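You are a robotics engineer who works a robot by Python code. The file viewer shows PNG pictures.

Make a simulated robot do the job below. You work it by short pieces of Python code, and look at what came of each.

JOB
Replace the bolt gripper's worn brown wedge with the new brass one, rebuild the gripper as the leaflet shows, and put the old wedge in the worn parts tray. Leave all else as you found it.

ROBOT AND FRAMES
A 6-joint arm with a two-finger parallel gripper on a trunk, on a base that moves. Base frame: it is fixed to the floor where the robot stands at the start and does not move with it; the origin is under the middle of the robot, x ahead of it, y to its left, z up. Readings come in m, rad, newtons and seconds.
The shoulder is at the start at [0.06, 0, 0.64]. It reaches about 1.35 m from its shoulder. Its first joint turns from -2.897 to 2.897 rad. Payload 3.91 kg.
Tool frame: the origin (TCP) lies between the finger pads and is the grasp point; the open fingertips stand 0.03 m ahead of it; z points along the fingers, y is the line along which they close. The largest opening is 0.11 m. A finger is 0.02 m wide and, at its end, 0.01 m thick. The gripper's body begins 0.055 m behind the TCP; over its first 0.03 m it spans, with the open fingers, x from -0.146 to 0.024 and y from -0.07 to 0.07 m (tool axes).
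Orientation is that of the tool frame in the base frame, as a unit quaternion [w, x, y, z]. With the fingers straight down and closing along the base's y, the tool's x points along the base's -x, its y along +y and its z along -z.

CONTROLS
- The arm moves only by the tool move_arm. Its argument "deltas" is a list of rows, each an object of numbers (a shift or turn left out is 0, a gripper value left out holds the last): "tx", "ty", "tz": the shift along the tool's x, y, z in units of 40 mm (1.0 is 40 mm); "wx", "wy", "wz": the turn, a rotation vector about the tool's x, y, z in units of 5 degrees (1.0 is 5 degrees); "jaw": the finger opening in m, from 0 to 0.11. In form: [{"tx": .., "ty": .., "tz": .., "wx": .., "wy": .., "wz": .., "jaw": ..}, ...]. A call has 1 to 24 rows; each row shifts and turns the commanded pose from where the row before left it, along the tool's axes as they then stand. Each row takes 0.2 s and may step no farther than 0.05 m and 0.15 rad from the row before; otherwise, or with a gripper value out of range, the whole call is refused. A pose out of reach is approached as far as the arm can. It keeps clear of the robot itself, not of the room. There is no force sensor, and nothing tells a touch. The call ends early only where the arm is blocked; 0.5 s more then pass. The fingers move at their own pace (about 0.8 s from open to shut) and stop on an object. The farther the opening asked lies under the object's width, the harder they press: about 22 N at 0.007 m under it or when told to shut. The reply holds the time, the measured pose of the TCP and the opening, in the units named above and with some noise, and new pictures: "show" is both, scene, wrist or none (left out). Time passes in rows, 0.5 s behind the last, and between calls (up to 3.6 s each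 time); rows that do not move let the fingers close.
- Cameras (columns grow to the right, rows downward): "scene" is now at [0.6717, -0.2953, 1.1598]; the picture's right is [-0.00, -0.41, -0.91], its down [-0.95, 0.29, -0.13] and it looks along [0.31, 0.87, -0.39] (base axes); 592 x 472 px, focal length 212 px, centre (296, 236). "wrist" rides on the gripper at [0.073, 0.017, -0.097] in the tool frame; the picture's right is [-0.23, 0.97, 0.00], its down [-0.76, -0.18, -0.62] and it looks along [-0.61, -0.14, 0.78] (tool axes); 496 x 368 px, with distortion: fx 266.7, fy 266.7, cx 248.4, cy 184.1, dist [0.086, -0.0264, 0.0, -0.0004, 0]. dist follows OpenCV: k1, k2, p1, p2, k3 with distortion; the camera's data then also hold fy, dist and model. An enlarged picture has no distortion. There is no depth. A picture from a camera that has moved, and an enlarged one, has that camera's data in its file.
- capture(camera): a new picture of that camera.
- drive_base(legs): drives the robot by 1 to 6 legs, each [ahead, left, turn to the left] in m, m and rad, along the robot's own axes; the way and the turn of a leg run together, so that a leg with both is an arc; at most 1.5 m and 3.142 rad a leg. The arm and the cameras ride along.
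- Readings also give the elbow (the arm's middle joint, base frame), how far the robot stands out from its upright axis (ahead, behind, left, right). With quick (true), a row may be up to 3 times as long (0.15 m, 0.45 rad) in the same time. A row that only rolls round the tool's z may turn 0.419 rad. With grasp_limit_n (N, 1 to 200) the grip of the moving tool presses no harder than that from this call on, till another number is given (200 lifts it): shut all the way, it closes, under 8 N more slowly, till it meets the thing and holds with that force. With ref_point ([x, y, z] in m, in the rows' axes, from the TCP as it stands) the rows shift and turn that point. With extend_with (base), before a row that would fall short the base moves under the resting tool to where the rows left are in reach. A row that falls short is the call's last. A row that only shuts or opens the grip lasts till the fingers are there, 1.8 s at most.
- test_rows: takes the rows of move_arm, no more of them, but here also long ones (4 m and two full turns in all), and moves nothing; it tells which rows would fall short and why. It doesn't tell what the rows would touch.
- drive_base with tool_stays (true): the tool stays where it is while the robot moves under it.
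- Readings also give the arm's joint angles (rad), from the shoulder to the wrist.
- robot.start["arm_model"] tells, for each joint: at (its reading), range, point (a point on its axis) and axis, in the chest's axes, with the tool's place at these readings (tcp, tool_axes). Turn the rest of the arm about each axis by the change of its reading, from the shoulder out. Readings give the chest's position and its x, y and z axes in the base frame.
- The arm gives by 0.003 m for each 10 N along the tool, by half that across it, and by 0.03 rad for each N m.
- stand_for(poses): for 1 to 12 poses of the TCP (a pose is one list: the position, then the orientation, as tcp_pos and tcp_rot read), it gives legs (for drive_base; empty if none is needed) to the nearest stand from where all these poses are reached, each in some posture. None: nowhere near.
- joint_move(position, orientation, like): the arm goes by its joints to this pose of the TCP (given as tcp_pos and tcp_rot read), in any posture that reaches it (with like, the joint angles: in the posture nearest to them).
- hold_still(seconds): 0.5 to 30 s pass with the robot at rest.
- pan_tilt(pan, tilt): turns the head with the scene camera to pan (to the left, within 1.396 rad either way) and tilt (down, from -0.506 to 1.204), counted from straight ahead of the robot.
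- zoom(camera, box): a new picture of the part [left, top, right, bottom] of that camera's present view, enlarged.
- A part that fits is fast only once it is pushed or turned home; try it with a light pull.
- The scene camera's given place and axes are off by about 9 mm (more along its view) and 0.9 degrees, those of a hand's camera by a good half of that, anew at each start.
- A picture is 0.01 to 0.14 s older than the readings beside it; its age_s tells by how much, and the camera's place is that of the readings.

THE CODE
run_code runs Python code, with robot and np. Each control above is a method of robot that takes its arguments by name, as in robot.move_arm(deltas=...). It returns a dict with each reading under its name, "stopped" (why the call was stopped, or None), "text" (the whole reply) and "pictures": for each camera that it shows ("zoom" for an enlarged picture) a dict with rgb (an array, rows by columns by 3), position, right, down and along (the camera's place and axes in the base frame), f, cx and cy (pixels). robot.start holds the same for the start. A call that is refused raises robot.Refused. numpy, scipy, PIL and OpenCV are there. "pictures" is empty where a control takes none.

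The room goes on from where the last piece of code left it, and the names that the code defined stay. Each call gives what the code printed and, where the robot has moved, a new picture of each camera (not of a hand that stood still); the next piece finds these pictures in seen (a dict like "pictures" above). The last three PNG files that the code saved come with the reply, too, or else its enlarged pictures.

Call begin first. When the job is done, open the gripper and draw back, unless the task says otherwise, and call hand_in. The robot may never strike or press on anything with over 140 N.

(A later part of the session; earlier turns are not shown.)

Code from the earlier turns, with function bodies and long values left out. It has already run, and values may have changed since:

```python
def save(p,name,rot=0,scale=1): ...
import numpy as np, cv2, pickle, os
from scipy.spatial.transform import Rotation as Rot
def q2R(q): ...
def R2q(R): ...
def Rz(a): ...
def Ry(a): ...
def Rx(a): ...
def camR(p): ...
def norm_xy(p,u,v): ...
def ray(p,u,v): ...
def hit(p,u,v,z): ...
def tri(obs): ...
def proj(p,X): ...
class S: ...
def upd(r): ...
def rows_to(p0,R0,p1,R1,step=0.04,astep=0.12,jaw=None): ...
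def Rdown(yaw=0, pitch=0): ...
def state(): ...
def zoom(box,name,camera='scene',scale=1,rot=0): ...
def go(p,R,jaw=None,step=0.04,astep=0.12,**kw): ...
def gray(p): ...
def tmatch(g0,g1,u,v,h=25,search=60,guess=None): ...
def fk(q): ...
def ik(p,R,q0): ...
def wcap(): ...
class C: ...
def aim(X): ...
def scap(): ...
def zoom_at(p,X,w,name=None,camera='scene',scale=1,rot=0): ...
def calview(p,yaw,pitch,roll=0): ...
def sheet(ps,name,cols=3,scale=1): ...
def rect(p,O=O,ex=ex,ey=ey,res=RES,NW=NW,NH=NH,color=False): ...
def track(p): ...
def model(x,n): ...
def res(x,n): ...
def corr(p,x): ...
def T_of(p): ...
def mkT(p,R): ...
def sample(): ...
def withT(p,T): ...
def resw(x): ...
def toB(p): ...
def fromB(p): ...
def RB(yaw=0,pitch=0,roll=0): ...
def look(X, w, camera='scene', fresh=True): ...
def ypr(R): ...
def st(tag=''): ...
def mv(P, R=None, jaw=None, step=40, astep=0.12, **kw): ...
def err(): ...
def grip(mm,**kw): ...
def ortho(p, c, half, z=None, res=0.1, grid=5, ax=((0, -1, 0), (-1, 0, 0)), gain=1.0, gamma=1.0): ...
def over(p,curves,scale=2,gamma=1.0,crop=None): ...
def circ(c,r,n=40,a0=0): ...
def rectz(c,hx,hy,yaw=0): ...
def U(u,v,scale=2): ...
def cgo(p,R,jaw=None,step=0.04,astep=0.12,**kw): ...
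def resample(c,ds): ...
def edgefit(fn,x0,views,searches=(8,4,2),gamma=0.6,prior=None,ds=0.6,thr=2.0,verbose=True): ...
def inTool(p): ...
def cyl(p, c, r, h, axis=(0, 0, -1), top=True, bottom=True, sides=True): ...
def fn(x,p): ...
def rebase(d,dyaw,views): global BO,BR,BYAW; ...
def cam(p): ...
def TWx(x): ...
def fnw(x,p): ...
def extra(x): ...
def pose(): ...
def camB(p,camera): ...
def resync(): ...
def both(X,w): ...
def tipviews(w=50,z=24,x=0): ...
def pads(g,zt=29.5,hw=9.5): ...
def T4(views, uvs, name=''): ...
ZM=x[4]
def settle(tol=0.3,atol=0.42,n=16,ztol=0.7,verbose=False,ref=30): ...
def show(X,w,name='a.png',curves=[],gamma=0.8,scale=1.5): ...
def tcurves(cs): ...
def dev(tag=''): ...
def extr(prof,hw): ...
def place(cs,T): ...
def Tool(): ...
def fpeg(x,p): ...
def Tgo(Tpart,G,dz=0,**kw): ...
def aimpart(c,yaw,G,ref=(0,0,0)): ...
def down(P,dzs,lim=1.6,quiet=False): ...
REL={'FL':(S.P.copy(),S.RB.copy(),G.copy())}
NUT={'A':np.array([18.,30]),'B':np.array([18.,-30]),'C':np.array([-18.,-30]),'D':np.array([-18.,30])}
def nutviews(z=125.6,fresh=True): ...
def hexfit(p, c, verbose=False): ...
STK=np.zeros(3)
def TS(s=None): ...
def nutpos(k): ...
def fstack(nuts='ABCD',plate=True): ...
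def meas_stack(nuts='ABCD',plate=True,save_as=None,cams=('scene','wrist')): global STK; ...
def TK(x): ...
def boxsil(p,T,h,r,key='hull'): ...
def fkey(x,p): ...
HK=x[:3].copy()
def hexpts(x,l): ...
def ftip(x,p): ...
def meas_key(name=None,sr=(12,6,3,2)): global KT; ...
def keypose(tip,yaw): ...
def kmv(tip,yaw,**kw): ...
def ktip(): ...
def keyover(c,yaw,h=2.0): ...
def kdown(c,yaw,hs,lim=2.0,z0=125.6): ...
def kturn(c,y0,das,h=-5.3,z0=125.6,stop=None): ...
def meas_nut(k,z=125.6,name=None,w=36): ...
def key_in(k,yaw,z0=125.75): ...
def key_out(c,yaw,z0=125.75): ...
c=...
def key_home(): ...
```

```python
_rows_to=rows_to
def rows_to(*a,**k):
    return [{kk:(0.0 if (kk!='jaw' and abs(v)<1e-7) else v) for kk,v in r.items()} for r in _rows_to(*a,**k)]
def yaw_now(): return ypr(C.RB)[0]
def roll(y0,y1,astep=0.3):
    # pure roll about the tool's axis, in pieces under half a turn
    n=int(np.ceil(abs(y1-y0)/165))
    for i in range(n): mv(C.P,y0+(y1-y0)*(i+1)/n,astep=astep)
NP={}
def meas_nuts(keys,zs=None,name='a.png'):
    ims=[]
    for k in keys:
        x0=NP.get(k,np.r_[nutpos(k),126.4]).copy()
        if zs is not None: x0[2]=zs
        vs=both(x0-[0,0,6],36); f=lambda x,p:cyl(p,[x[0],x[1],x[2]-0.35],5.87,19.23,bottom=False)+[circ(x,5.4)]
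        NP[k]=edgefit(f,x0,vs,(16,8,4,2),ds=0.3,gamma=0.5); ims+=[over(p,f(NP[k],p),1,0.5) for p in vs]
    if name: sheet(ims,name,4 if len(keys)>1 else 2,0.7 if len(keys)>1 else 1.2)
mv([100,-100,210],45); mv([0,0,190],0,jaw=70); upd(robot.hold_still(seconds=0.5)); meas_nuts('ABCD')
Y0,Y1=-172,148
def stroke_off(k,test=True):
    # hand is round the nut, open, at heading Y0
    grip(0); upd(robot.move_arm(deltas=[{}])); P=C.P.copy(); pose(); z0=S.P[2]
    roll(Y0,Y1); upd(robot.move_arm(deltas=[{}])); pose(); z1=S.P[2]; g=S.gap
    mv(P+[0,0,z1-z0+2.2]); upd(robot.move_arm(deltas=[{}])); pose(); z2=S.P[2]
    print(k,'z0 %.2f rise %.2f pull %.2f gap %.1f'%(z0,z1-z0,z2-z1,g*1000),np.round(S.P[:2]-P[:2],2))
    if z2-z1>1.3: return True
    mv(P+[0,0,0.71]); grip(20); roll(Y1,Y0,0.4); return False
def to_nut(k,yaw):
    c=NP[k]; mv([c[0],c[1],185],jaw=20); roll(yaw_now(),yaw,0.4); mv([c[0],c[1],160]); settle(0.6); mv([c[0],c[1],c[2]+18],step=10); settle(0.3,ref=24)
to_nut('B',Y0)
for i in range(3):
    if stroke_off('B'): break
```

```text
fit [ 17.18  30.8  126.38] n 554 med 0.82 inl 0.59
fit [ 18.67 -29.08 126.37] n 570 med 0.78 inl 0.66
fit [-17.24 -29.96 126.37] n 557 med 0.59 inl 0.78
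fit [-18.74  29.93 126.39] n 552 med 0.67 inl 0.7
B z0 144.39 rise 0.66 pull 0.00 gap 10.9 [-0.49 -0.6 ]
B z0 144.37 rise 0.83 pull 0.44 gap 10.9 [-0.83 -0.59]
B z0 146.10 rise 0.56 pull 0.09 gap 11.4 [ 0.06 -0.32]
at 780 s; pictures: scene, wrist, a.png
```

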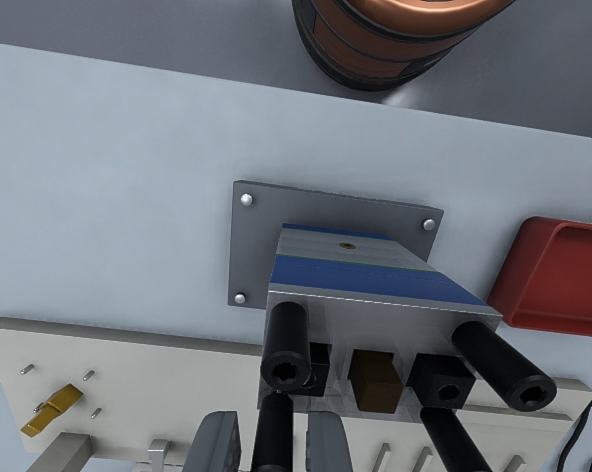

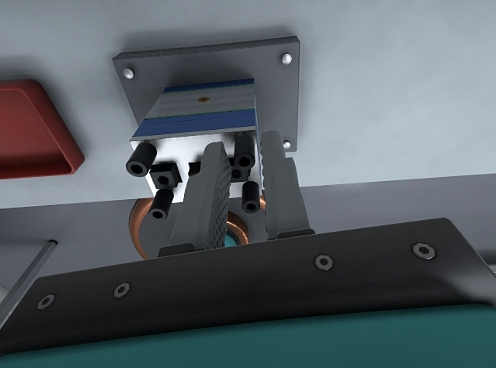

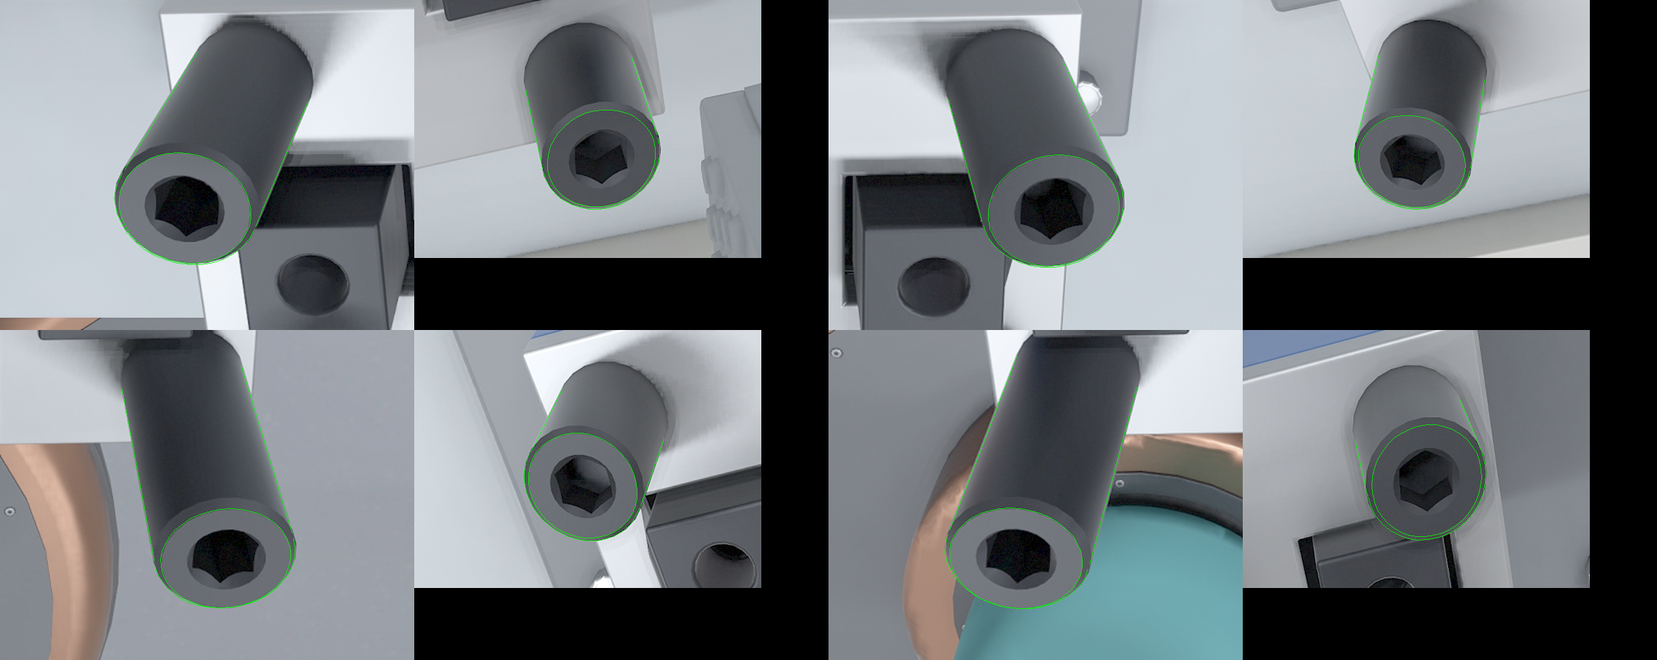

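```python
NST={'B':3}
for i in range(12):
    NST['B']+=1
    if stroke_off('B'): break
print(NST); dev()
show([*C.P[:2],C.P[2]-34],45,gamma=0.6);
```

```text
B z0 146.23 rise 0.39 pull 2.81 gap 11.1 [-0.13  0.21]
{'B': 4}
 P [ 18.54 -28.86 149.43] cmd-act [ 0.13 -0.21 -0.34] [-0.21 -0.11  0.19] gap 11.1
at 787 s; pictures: scene, wrist, a.png
```

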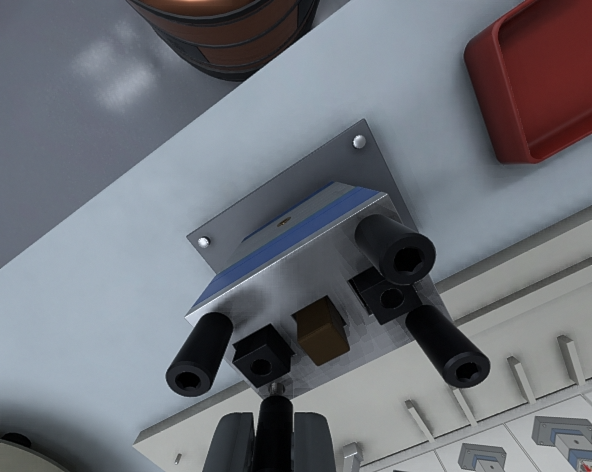

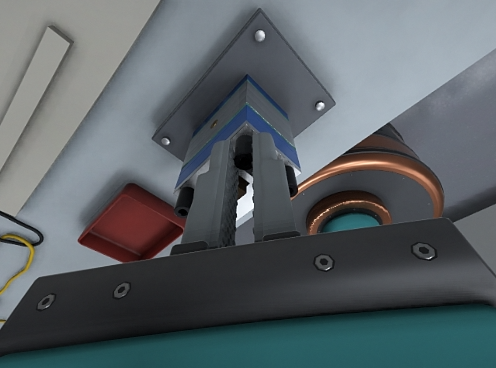

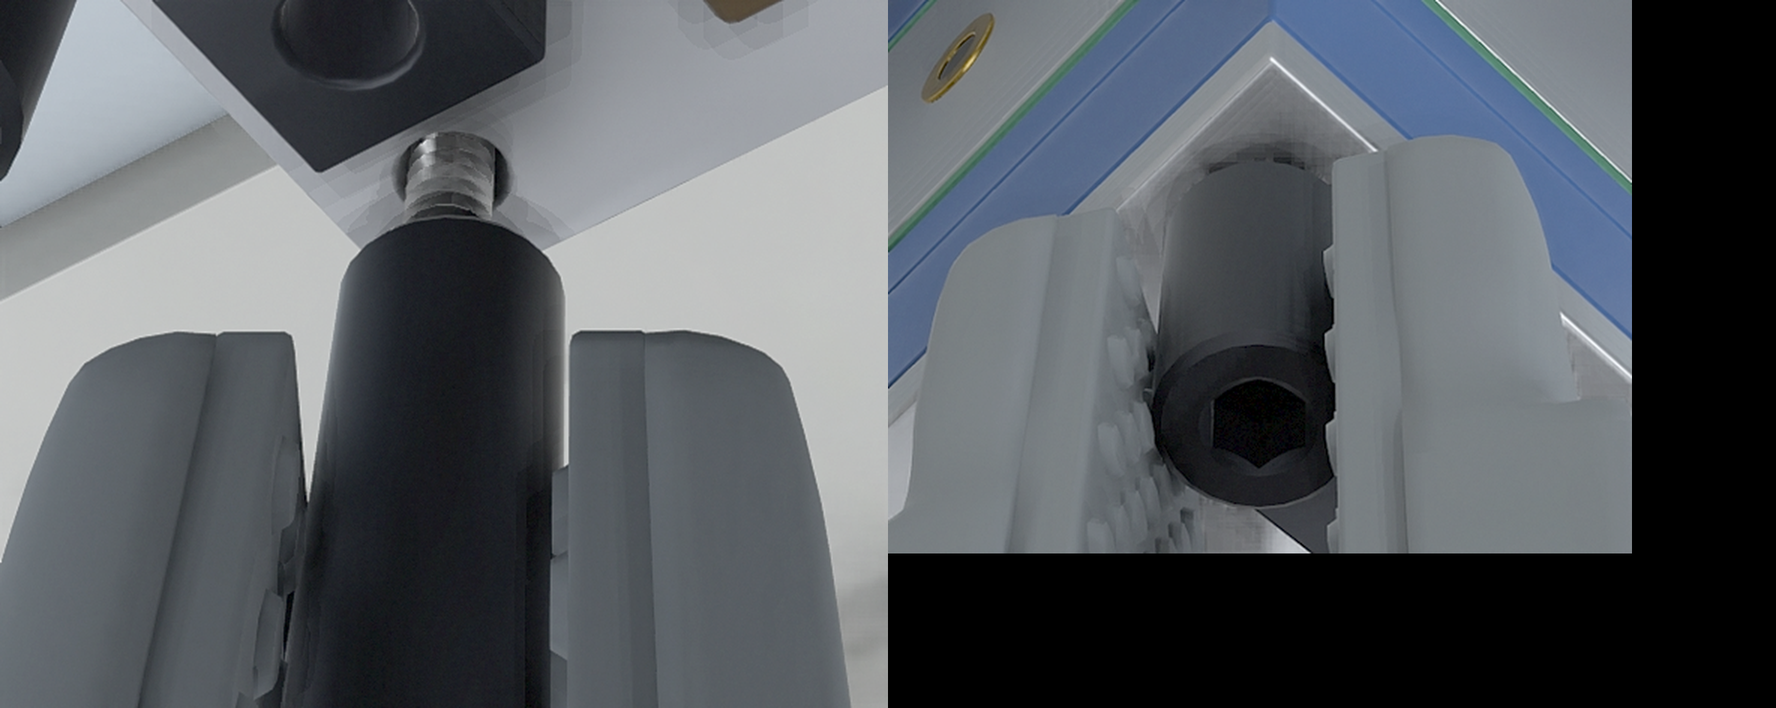

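```python
def fnut_hand(x,p):
    # x: bottom centre (3) and tilts (2) in the tool frame
    a=np.array([np.radians(x[3]),np.radians(x[4]),1]);a/=np.linalg.norm(a); b=np.array(x[:3]); top=b-a*19.7
    if p['cam']=='scene': return cyl(p,b-a*9,5.87,8.6,a,top=False)
    return cyl(p,top+a*0.35,5.87,19.0,a,top=False,sides=False)+[circ([0,0,0],3.25)@Rot.from_rotvec(np.cross([0,0,1],a)).as_matrix().T+top]
def meas_nut_hand(zb=37.7,name=None):
    pose(); vs=[inTool(p) for p in both(S.P+S.RB@[0,0,zb-8],36)]
    x=edgefit(fnut_hand,[0,0,zb,0,0],vs,(20,10,5,3),ds=0.25,gamma=0.5,prior=[3,3,3,3,1])
    if name: sheet([over(p,fnut_hand(x,p),1,0.5) for p in vs],name,2,1.3)
    return x
P=C.P.copy()
for dz in (3,6,10): mv(P+[0,0,dz])
mv(P+[0,0,50]); roll(Y1,90); mv([100,-60,200]); mv([150,-20,110]); upd(robot.hold_still(seconds=0.5))
xh=meas_nut_hand(name='a.png')
```

```text
fit [ 7.100e-01 -1.000e-02  3.766e+01  1.060e+00 -1.680e+00] n 252 med 0.49 inl 0.67
at 795 s; pictures: scene, wrist, a.png
```

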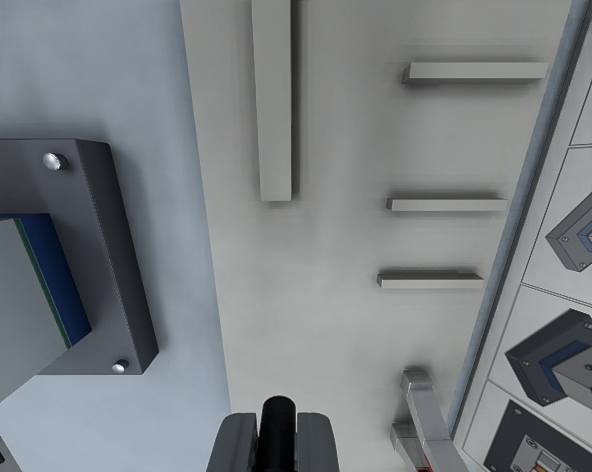

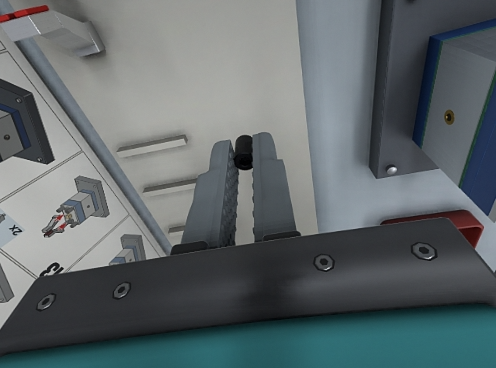

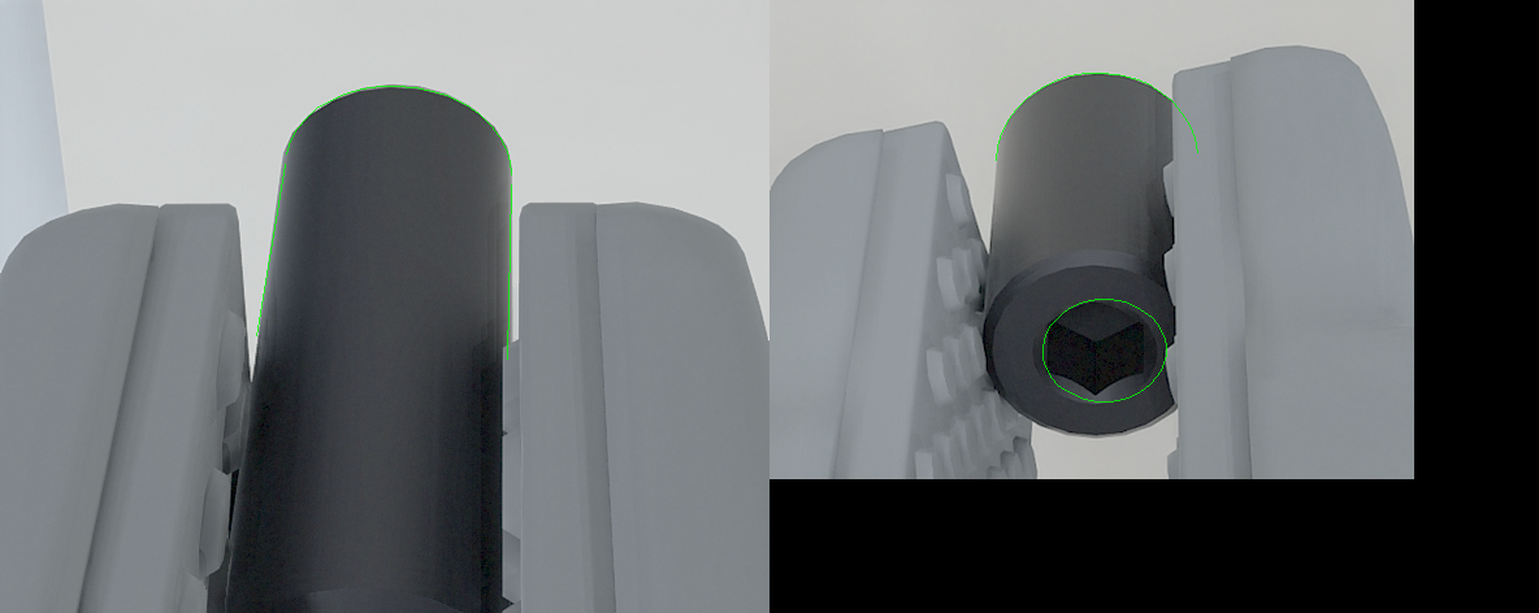

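```python
def meas_nut_hand(zb=37.7,name=None):
    pose(); vs=[inTool(p) for p in both(S.P+S.RB@[0,0,zb-8],36)]
    x=edgefit(fnut_hand,[0,0,zb,0,0],vs,(20,10,5,3),ds=0.25,gamma=0.5,prior=[3,3,3,3,0.005])
    if name: sheet([over(p,fnut_hand(x,p),1,0.5) for p in vs],name,2,1.3)
    return x
SPOT={'B':np.array([150.,-20]),'D':np.array([150.,-55]),'A':np.array([150.,-90]),'C':np.array([150.,-125])}
def setdown(xy,zc,opening,dzs=(6,3,1.5,0.5,-0.5,-1.5,-2.5,-3.5),up=60):
    # zc: height of the TCP at which the part should touch
    P=np.r_[xy,zc]; mv(P+[0,0,25],step=25); mv(P+[0,0,10],step=10); settle(0.6,ztol=0.5)
    for dz in dzs:
        mv(P+[0,0,dz]); upd(robot.move_arm(deltas=[{}])); e,a=err()
        if e[2]<-1.1 and dz<1: break
    zt=S.P[2]; print('touch at',round(zt-zc,2),'e',np.round(e,2))
    mv([*xy,zt-0.2]); pose(); rel=(S.P.copy(),S.RB.copy())
    grip(opening); upd(robot.hold_still(seconds=0.5)); mv([*xy,zt+20],step=10); mv([*xy,zt+up]); return rel
REL['B']=setdown(SPOT['B'],ZM+xh[2],24)
def off_and_park(k):
    mv([*C.P[:2],200]); mv([0,0,200],45); mv([0,0,190],0,jaw=70); upd(robot.hold_still(seconds=0.5)); meas_nuts(k,name=None)
    to_nut(k,Y0); NST[k]=0
    for i in range(7):
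        NST[k]+=1
        if stroke_off(k): break
    else: return False
    P=C.P.copy()
    for dz in (3,6,10): mv(P+[0,0,dz])
    dev('lifted')
    mv(P+[0,0,50]); roll(Y1,90); mv([100,-60,200]); mv([*SPOT[k],110]); upd(robot.hold_still(seconds=0.5))
    xh=meas_nut_hand(name='a.png'); assert 10<S.gap*1000<12.5
    REL[k]=setdown(SPOT[k],ZM+xh[2],24); return True
print(off_and_park('D'))
```

```text
touch at 0.39 e [ 0.38 -0.27 -1.89]
fit [-18.61  29.95 126.44] n 542 med 0.68 inl 0.68
D z0 144.81 rise 0.66 pull 0.04 gap 10.8 [0.47 0.33]
D z0 145.33 rise 0.64 pull 0.01 gap 10.7 [0.36 0.12]
D z0 146.36 rise 0.52 pull 0.25 gap 11.0 [ 0.08 -0.11]
D z0 146.15 rise 1.10 pull 2.80 gap 11.3 [0.59 0.07]
lifted P [-18.68  29.47 160.05] cmd-act [ 0.07  0.48 -0.18] [-0.27 -0.06  0.53] gap 11.3
fit [ 0.16  0.07 37.55  1.05  0.  ] n 265 med 0.41 inl 0.73
touch at 0.33 e [ 0.61 -0.12 -1.83]
True
at 883 s; pictures: scene, wrist, a.png
```

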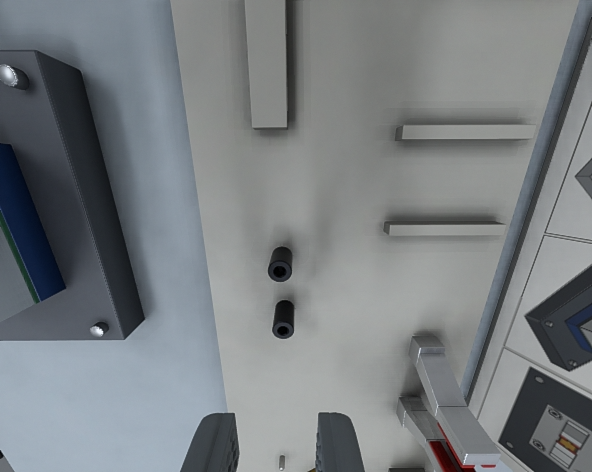

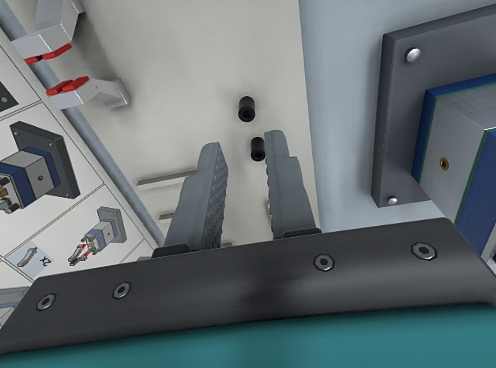

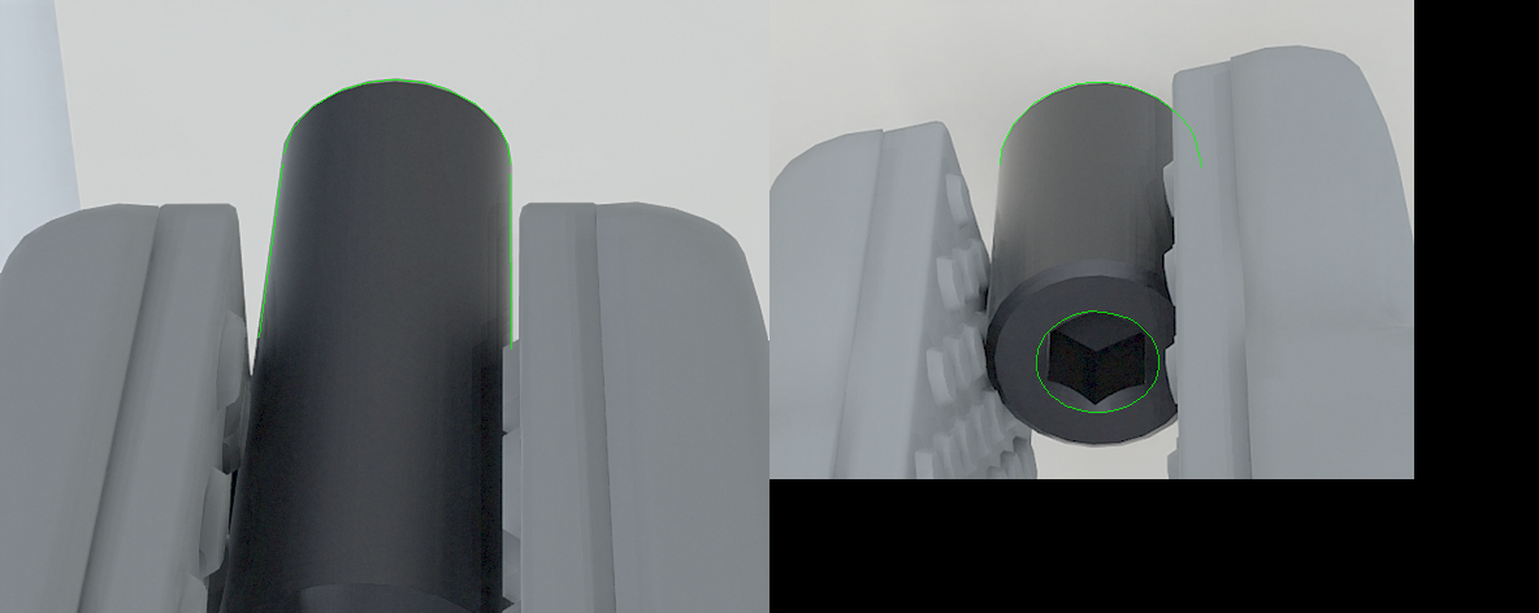

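```python
if off_and_park('A') and off_and_park('C'):
    sheet([scap()],'b.png',1)
    mv([*C.P[:2],200]); mv([0,0,200],45); mv([0,0,180],0,jaw=110); upd(robot.hold_still(seconds=0.5))
    PV=list(show([0,0,108],100,gamma=0.7))
```

```text
fit [ 17.54  30.35 126.34] n 556 med 0.8 inl 0.6
A z0 144.82 rise 0.74 pull 0.11 gap 10.9 [-0.02 -0.59]
A z0 145.39 rise 0.68 pull 0.09 gap 10.8 [ 0.26 -0.08]
A z0 146.04 rise 0.73 pull 0.28 gap 11.1 [ 0.07 -0.5 ]
A z0 146.20 rise 0.62 pull 2.57 gap 11.0 [ 0.27 -0.92]
lifted P [ 17.68  29.78 159.65] cmd-act [-0.14  0.57 -0.36] [-0.04 -0.03  0.6 ] gap 11.0
fit [ 0.64  0.09 37.67  0.96  0.  ] n 266 med 0.5 inl 0.7
touch at 0.38 e [ 0.23 -0.42 -1.88]
fit [-17.48 -30.34 126.44] n 552 med 0.44 inl 0.73
C z0 144.04 rise 0.71 pull 0.30 gap 11.0 [0.16 0.1 ]
C z0 145.54 rise 0.61 pull 0.20 gap 10.8 [ 0.51 -0.17]
C z0 145.96 rise 0.91 pull 0.55 gap 11.2 [1.07 0.39]
C z0 147.15 rise 0.44 pull 2.39 gap 11.3 [ 0.69 -0.68]
lifted P [-16.97 -30.87 159.29] cmd-act [-0.52  0.53 -0.08] [-0.28 -0.11  0.32] gap 11.3
fit [ 0.17  0.11 38.6   1.1   0.  ] n 263 med 0.44 inl 0.67
touch at 0.32 e [-0.14  0.31 -1.82]
at 1056 s; pictures: scene, wrist, b.png, a.png
```

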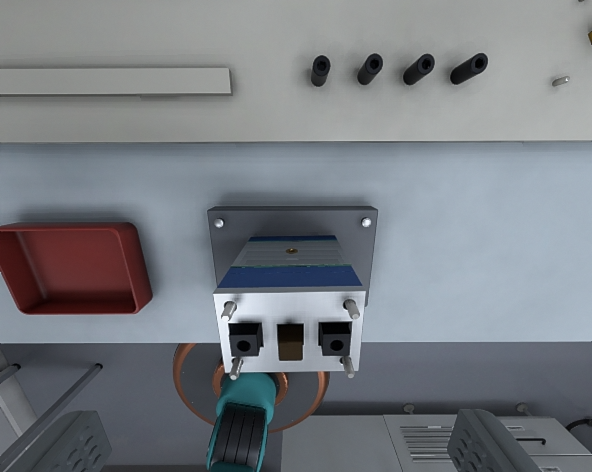

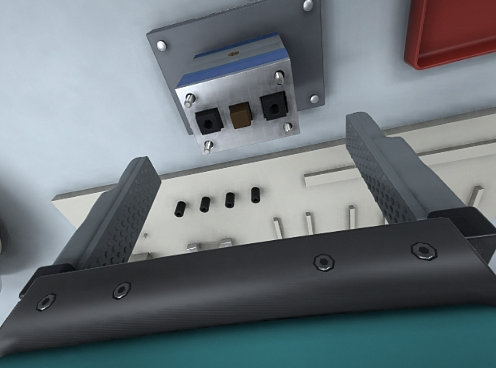

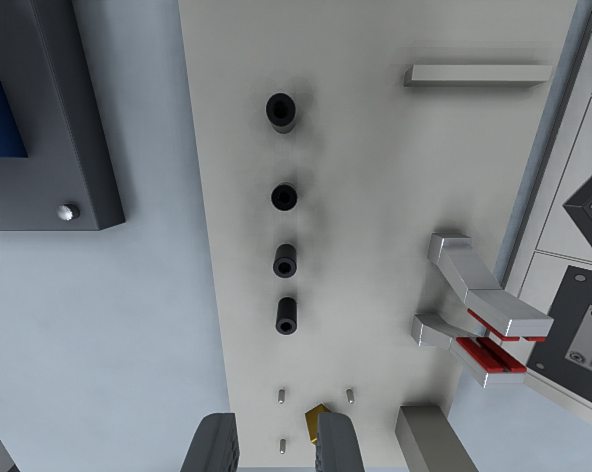

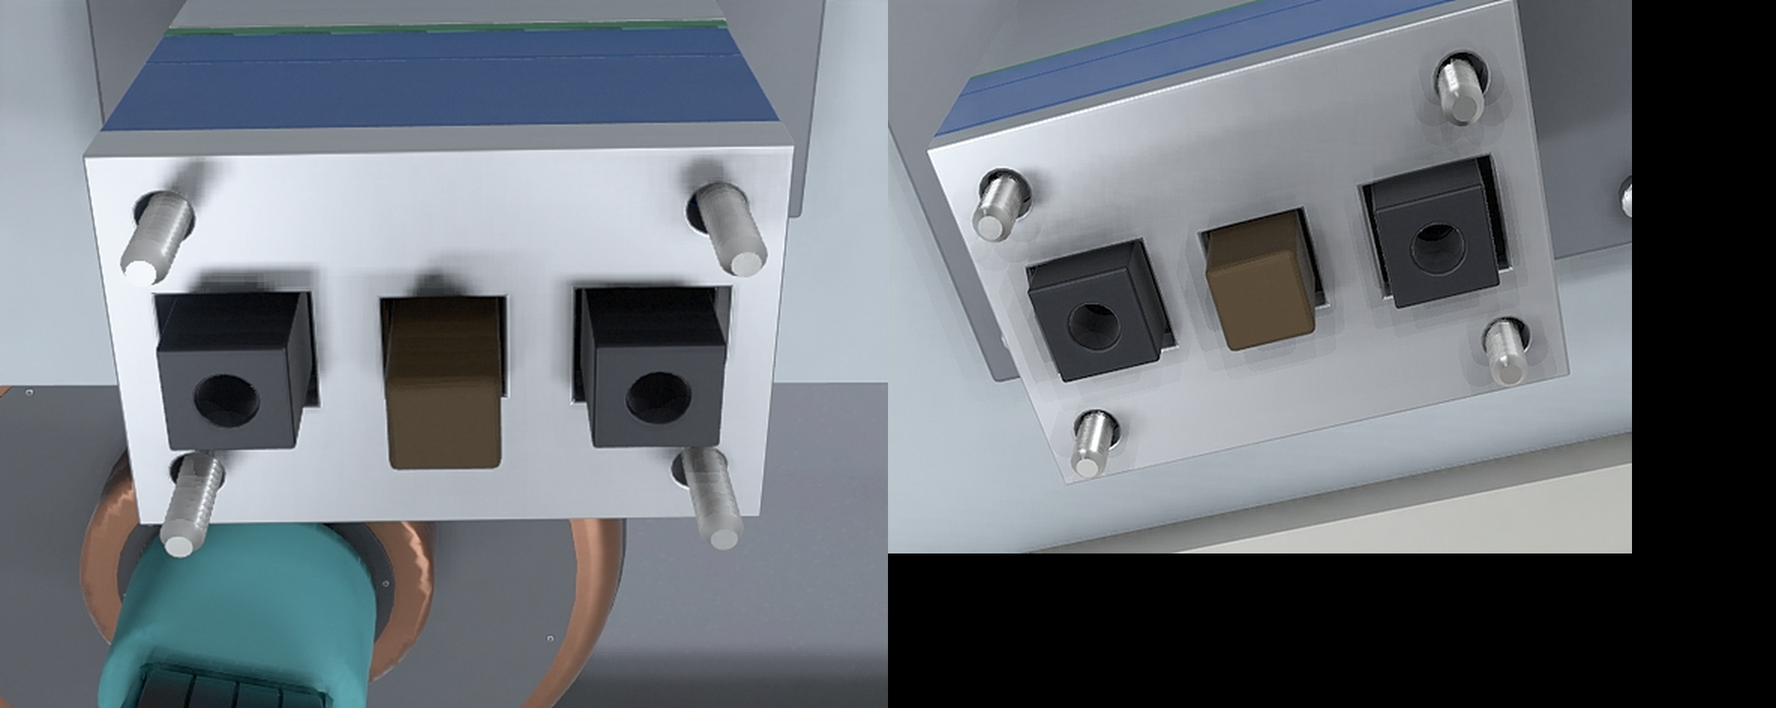

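```python
def fplate(x,p):
    T=mkT([x[0],x[1],0],Rz(np.radians(x[2]))); z=x[3]
    o=[rectz([0,0,z],25.75,37.75)]+[circ([*c,z],x[4]) for c in NUT.values()]
    return place(o,T)
xp=edgefit(fplate,[0,0,1,106,3.3],PV,(8,4,2),ds=0.5)
def fstud(x,p):
    T=TS(x); o=[]
    for c in NUT.values():
        t=(T@np.r_[c,x[3],1])[:3]; o+=[circ(t,x[4])]+cyl(p,t-[0,0,1.5],2.45,7,top=False,bottom=False)
    return o
xs=edgefit(fstud,[0,0,1,117,1.4],PV,(12,6,3,2),ds=0.3)
sheet([over(p,fplate(xp,p)+fstud(xs,p),2,0.7) for p in PV],'a.png',2,0.75)
Tp=TS(xp)
ims=[ortho(PV[0],[xp[0]+26,0,98],(10,12),res=0.04,grid=2,ax=((0,-1,0),(0,0,-1))),ortho(PV[1],[xp[0]-26,0,98],(10,12),res=0.04,grid=2,ax=((0,-1,0),(0,0,-1)))]
sheet(ims,'b.png',2)
```

```text
fit [ -0.35   0.21   0.75 106.35   3.3 ] n 1310 med 0.49 inl 0.87
fit [  0.15  -0.39   0.81 116.03   1.5 ] n 544 med 0.24 inl 0.94
at 1056 s; pictures: a.png, b.png
```

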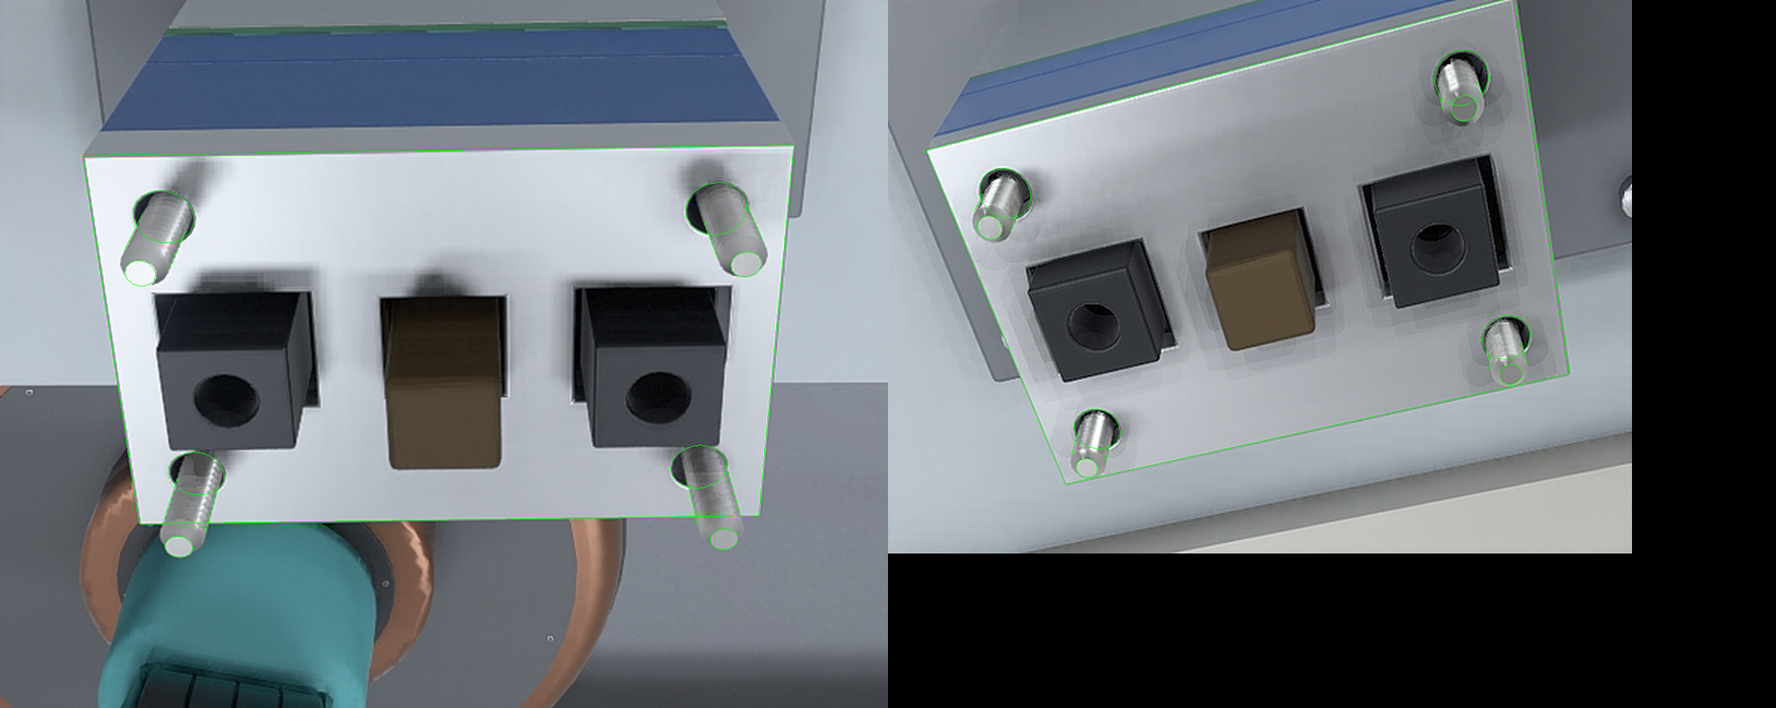

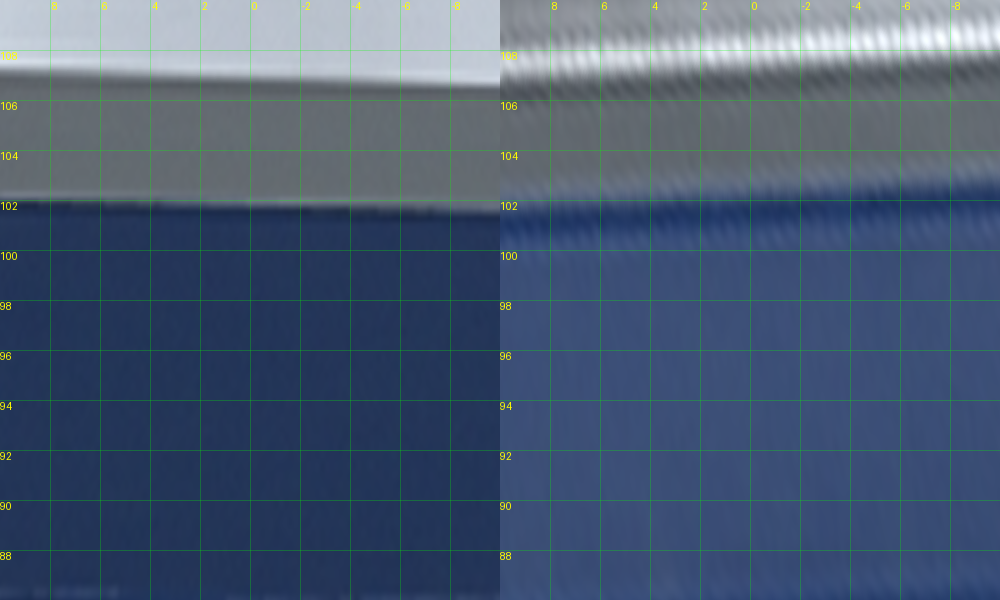

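```python
mv([60,0,200],45); mv([190,-40,150],90,jaw=52); mv([185,20,120]); mv([185,20,60],jaw=20); mv([185,20,45],step=8); settle(0.8)
for z in (42,41,40,39,38,37,36):
    mv([185,20,z]); upd(robot.move_arm(deltas=[{}])); e=dev(z)
    if e[2]<-1.6: break
print('tip',S.P[2]-ZM)
mv([185,20,60],step=10); mv([185,20,130]); upd(robot.hold_still(seconds=0.5))
RV=[look([236,20,18],110)]
mv([200,10,150],90); upd(robot.hold_still(seconds=0.5)); RV.append(look([236,20,18],110,'wrist'))
sheet([ortho(p,[236,20,19.3],(45,45),res=0.15,grid=10) for p in RV],'a.png',2)
```

```text
42 P [184.64  20.5   41.82] cmd-act [ 0.36 -0.5   0.18] [-0.07 -0.06  0.03] gap 19.7
41 P [184.55  20.53  41.42] cmd-act [ 0.45 -0.53 -0.42] [-0.07 -0.06  0.03] gap 19.7
40 P [184.45  20.55  40.72] cmd-act [ 0.55 -0.55 -0.72] [-0.07 -0.06  0.03] gap 19.7
39 P [184.28  20.7   39.02] cmd-act [ 0.72 -0.7  -0.02] [-0.07 -0.06  0.03] gap 19.7
38 P [184.29  20.69  39.05] cmd-act [ 0.71 -0.69 -1.05] [-0.05 -0.02  0.04] gap 19.8
37 P [184.2   20.7   38.97] cmd-act [ 0.8  -0.7  -1.97] [-0.03 -0.01  0.03] gap 19.7
tip 29.71541055409454
at 1074 s; pictures: scene, wrist, a.png
```

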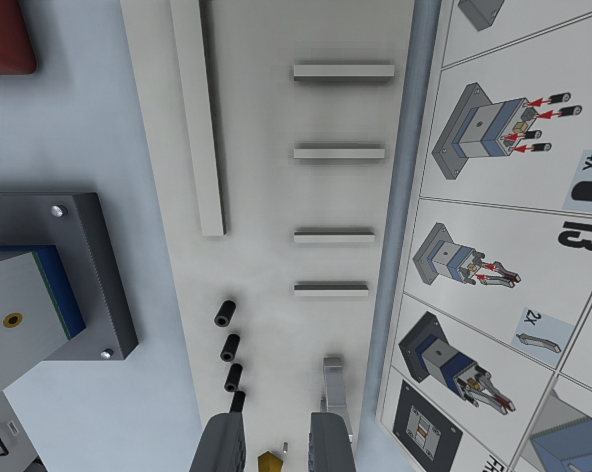

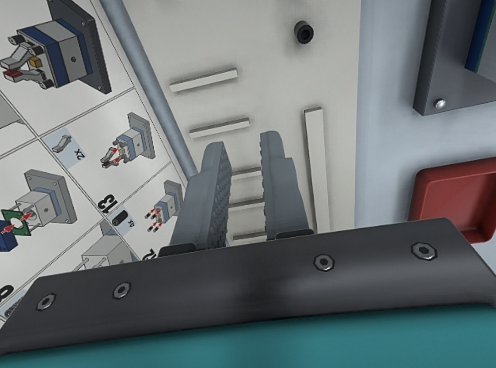

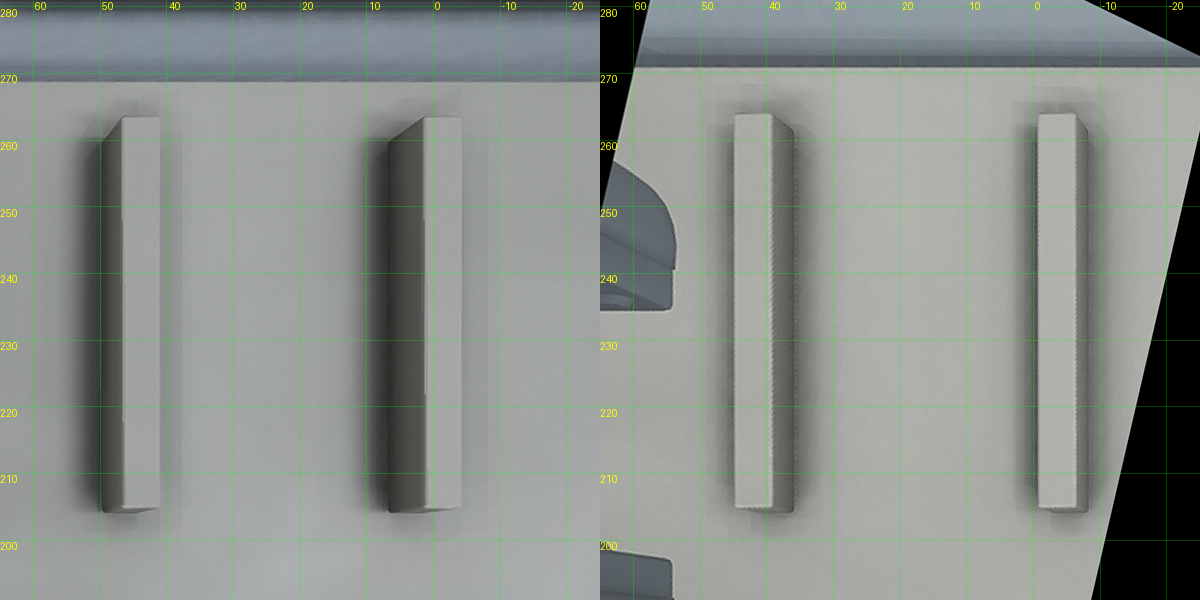

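```python
TIP=29.75
mv([100,10,200],90,jaw=62); mv([0,0,190]); mv([xp[0],xp[1],150],90+xp[2],step=20); settle(0.5); mv([xp[0],xp[1],102.7+TIP],step=8); print(settle(0.35,ztol=0.25,atol=0.35,n=30)); dev()
grip(0); upd(robot.hold_still(seconds=0.5)); dev('closed')
GP=np.linalg.inv(Tool())@mkT([xp[0],xp[1],106.2],Rz(np.radians(xp[2])))
P=C.P.copy()
for dz in (1.5,3): mv(P+[0,0,dz]); upd(robot.move_arm(deltas=[{}])); dev(dz)
PL=[rectz([0,0,0],25.8,37.8),rectz([0,0,-4],25.9,37.9)]+[circ([*c,0],3.3) for c in NUT.values()]
show([0,0,106],110,curves=place(PL,Tool()@GP));
```

```text
settle left [ 0.3 -0.4  0.4] [-0.04 -0.08  0.31]
False
 P [ -0.65   0.62 132.05] cmd-act [ 0.3 -0.4  0.4] [-0.04 -0.08  0.31] gap 62.1
closed P [ -0.56   0.28 132.63] cmd-act [ 0.21 -0.07 -0.18] [-0.06 -0.19  0.29] gap 52.1
1.5 P [-5.0000e-01  7.0000e-02  1.3301e+02] cmd-act [0.15 0.14 0.94] [-0.07 -0.18  0.29] gap 52.1
3 P [  0.37   0.36 134.91] cmd-act [-0.72 -0.15  0.54] [-0.07 -0.2   0.3 ] gap 52.1
at 1106 s; pictures: scene, wrist, a.png
```

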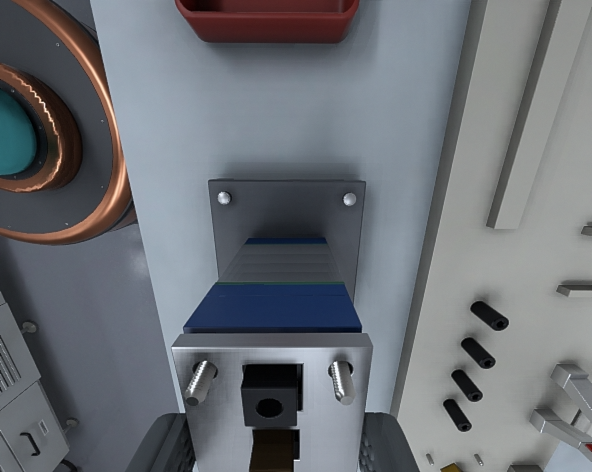

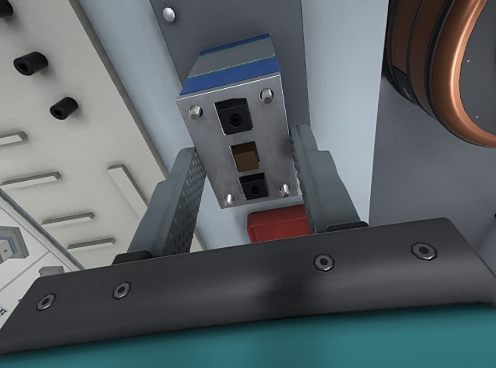

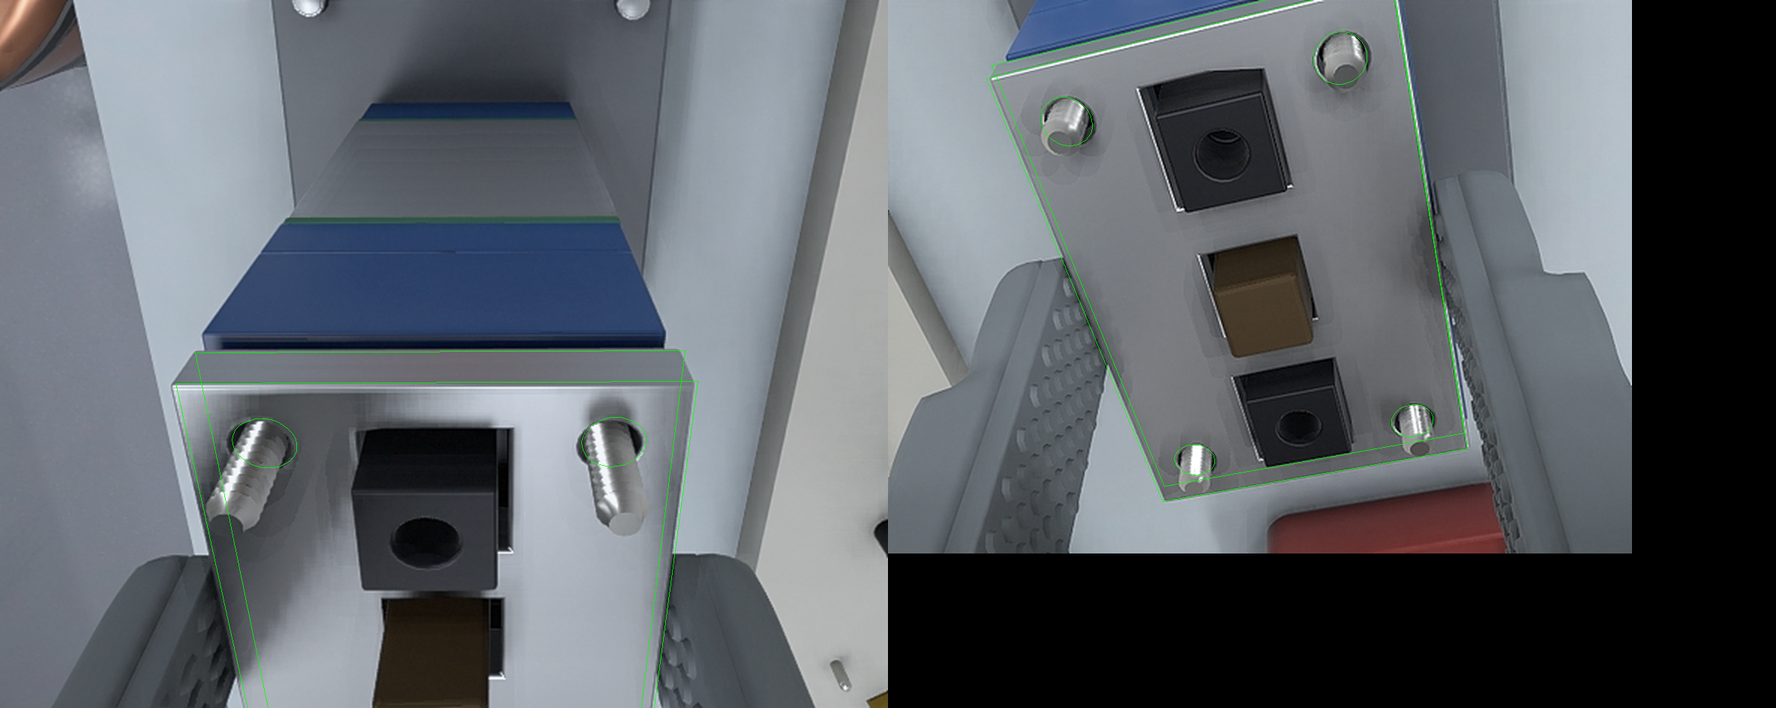

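```python
for dz in (6,9,12,15,18,22): mv(P+[0,0,dz]); upd(robot.move_arm(deltas=[{}])); dev(dz)
mv(P+[0,0,50],step=15); upd(robot.hold_still(seconds=0.5))
def TX(x): return mkT(x[:3],Rot.from_rotvec(np.radians(x[3:6])).as_matrix())
def fit_hand(G,curves,w,name=None,c=(0,0,0),sr=(8,4,2),prior=[2,2,2,2,2,2],gamma=0.7,ds=0.5):
    pose(); vs=[inTool(p) for p in both((Tool()@G@np.r_[c,1])[:3],w)]
    f=lambda x,p:place(curves(p,G@TX(x)) if callable(curves) else curves,G@TX(x))
    x=edgefit(f,np.zeros(6),vs,sr,prior=prior,gamma=gamma,ds=ds)
    if name: sheet([over(p,f(x,p),2,gamma) for p in vs],name,2,0.75)
    return G@TX(x)
PLT=[rectz([0,0,0],25.75,37.75)]+[circ([*c,0],3.3) for c in NUT.values()]
GP=fit_hand(GP,PLT,110,'a.png'); print(np.round(GP,3))
mv([120,20,180],90,step=25); mv([225,20,110],step=25)
Pp,R=aimpart([235,20,17.3+4],0,GP); mv(Pp+[0,0,40],R,step=20)
REL['P']=setdown(Pp[:2],Pp[2],64)
upd(robot.hold_still(seconds=0.5)); show([235,20,21],120,'b.png',curves=place(PL,mkT([235,20,21.3],np.eye(3))));
```

```text
6 P [ -0.58   0.57 138.01] cmd-act [ 0.23 -0.36  0.44] [-0.   -0.16  0.3 ] gap 52.1
9 P [ -0.57   0.66 140.35] cmd-act [ 0.22 -0.45  1.1 ] [ 0.03 -0.17  0.31] gap 52.1
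12 P [ -0.57   0.61 143.91] cmd-act [ 0.22 -0.4   0.54] [-0.08 -0.17  0.29] gap 52.1
15 P [-5.1000e-01  7.0000e-02  1.4681e+02] cmd-act [0.16 0.14 0.64] [-0.07 -0.19  0.29] gap 52.1
18 P [  0.51   0.85 150.11] cmd-act [-0.85 -0.64  0.34] [-0.07 -0.19  0.29] gap 52.1
22 P [  0.38   1.19 154.51] cmd-act [-0.73 -0.98 -0.06] [-0.07 -0.2   0.3 ] gap 52.1
fit [-0.43 -0.12  0.26 -0.05 -0.19  0.02] n 1016 med 0.36 inl 0.87
[[-5.0000e-03 -1.0000e+00 -2.0000e-03  2.2500e-01]
 [-1.0000e+00  5.0000e-03  7.0000e-03  1.3400e-01]
 [-7.0000e-03  2.0000e-03 -1.0000e+00  2.6164e+01]
 [ 0.0000e+00  0.0000e+00  0.0000e+00  1.0000e+00]]
touch at 1.2 e [ 0.15  0.63 -1.7 ]
at 1129 s; pictures: scene, wrist, a.png, b.png
```

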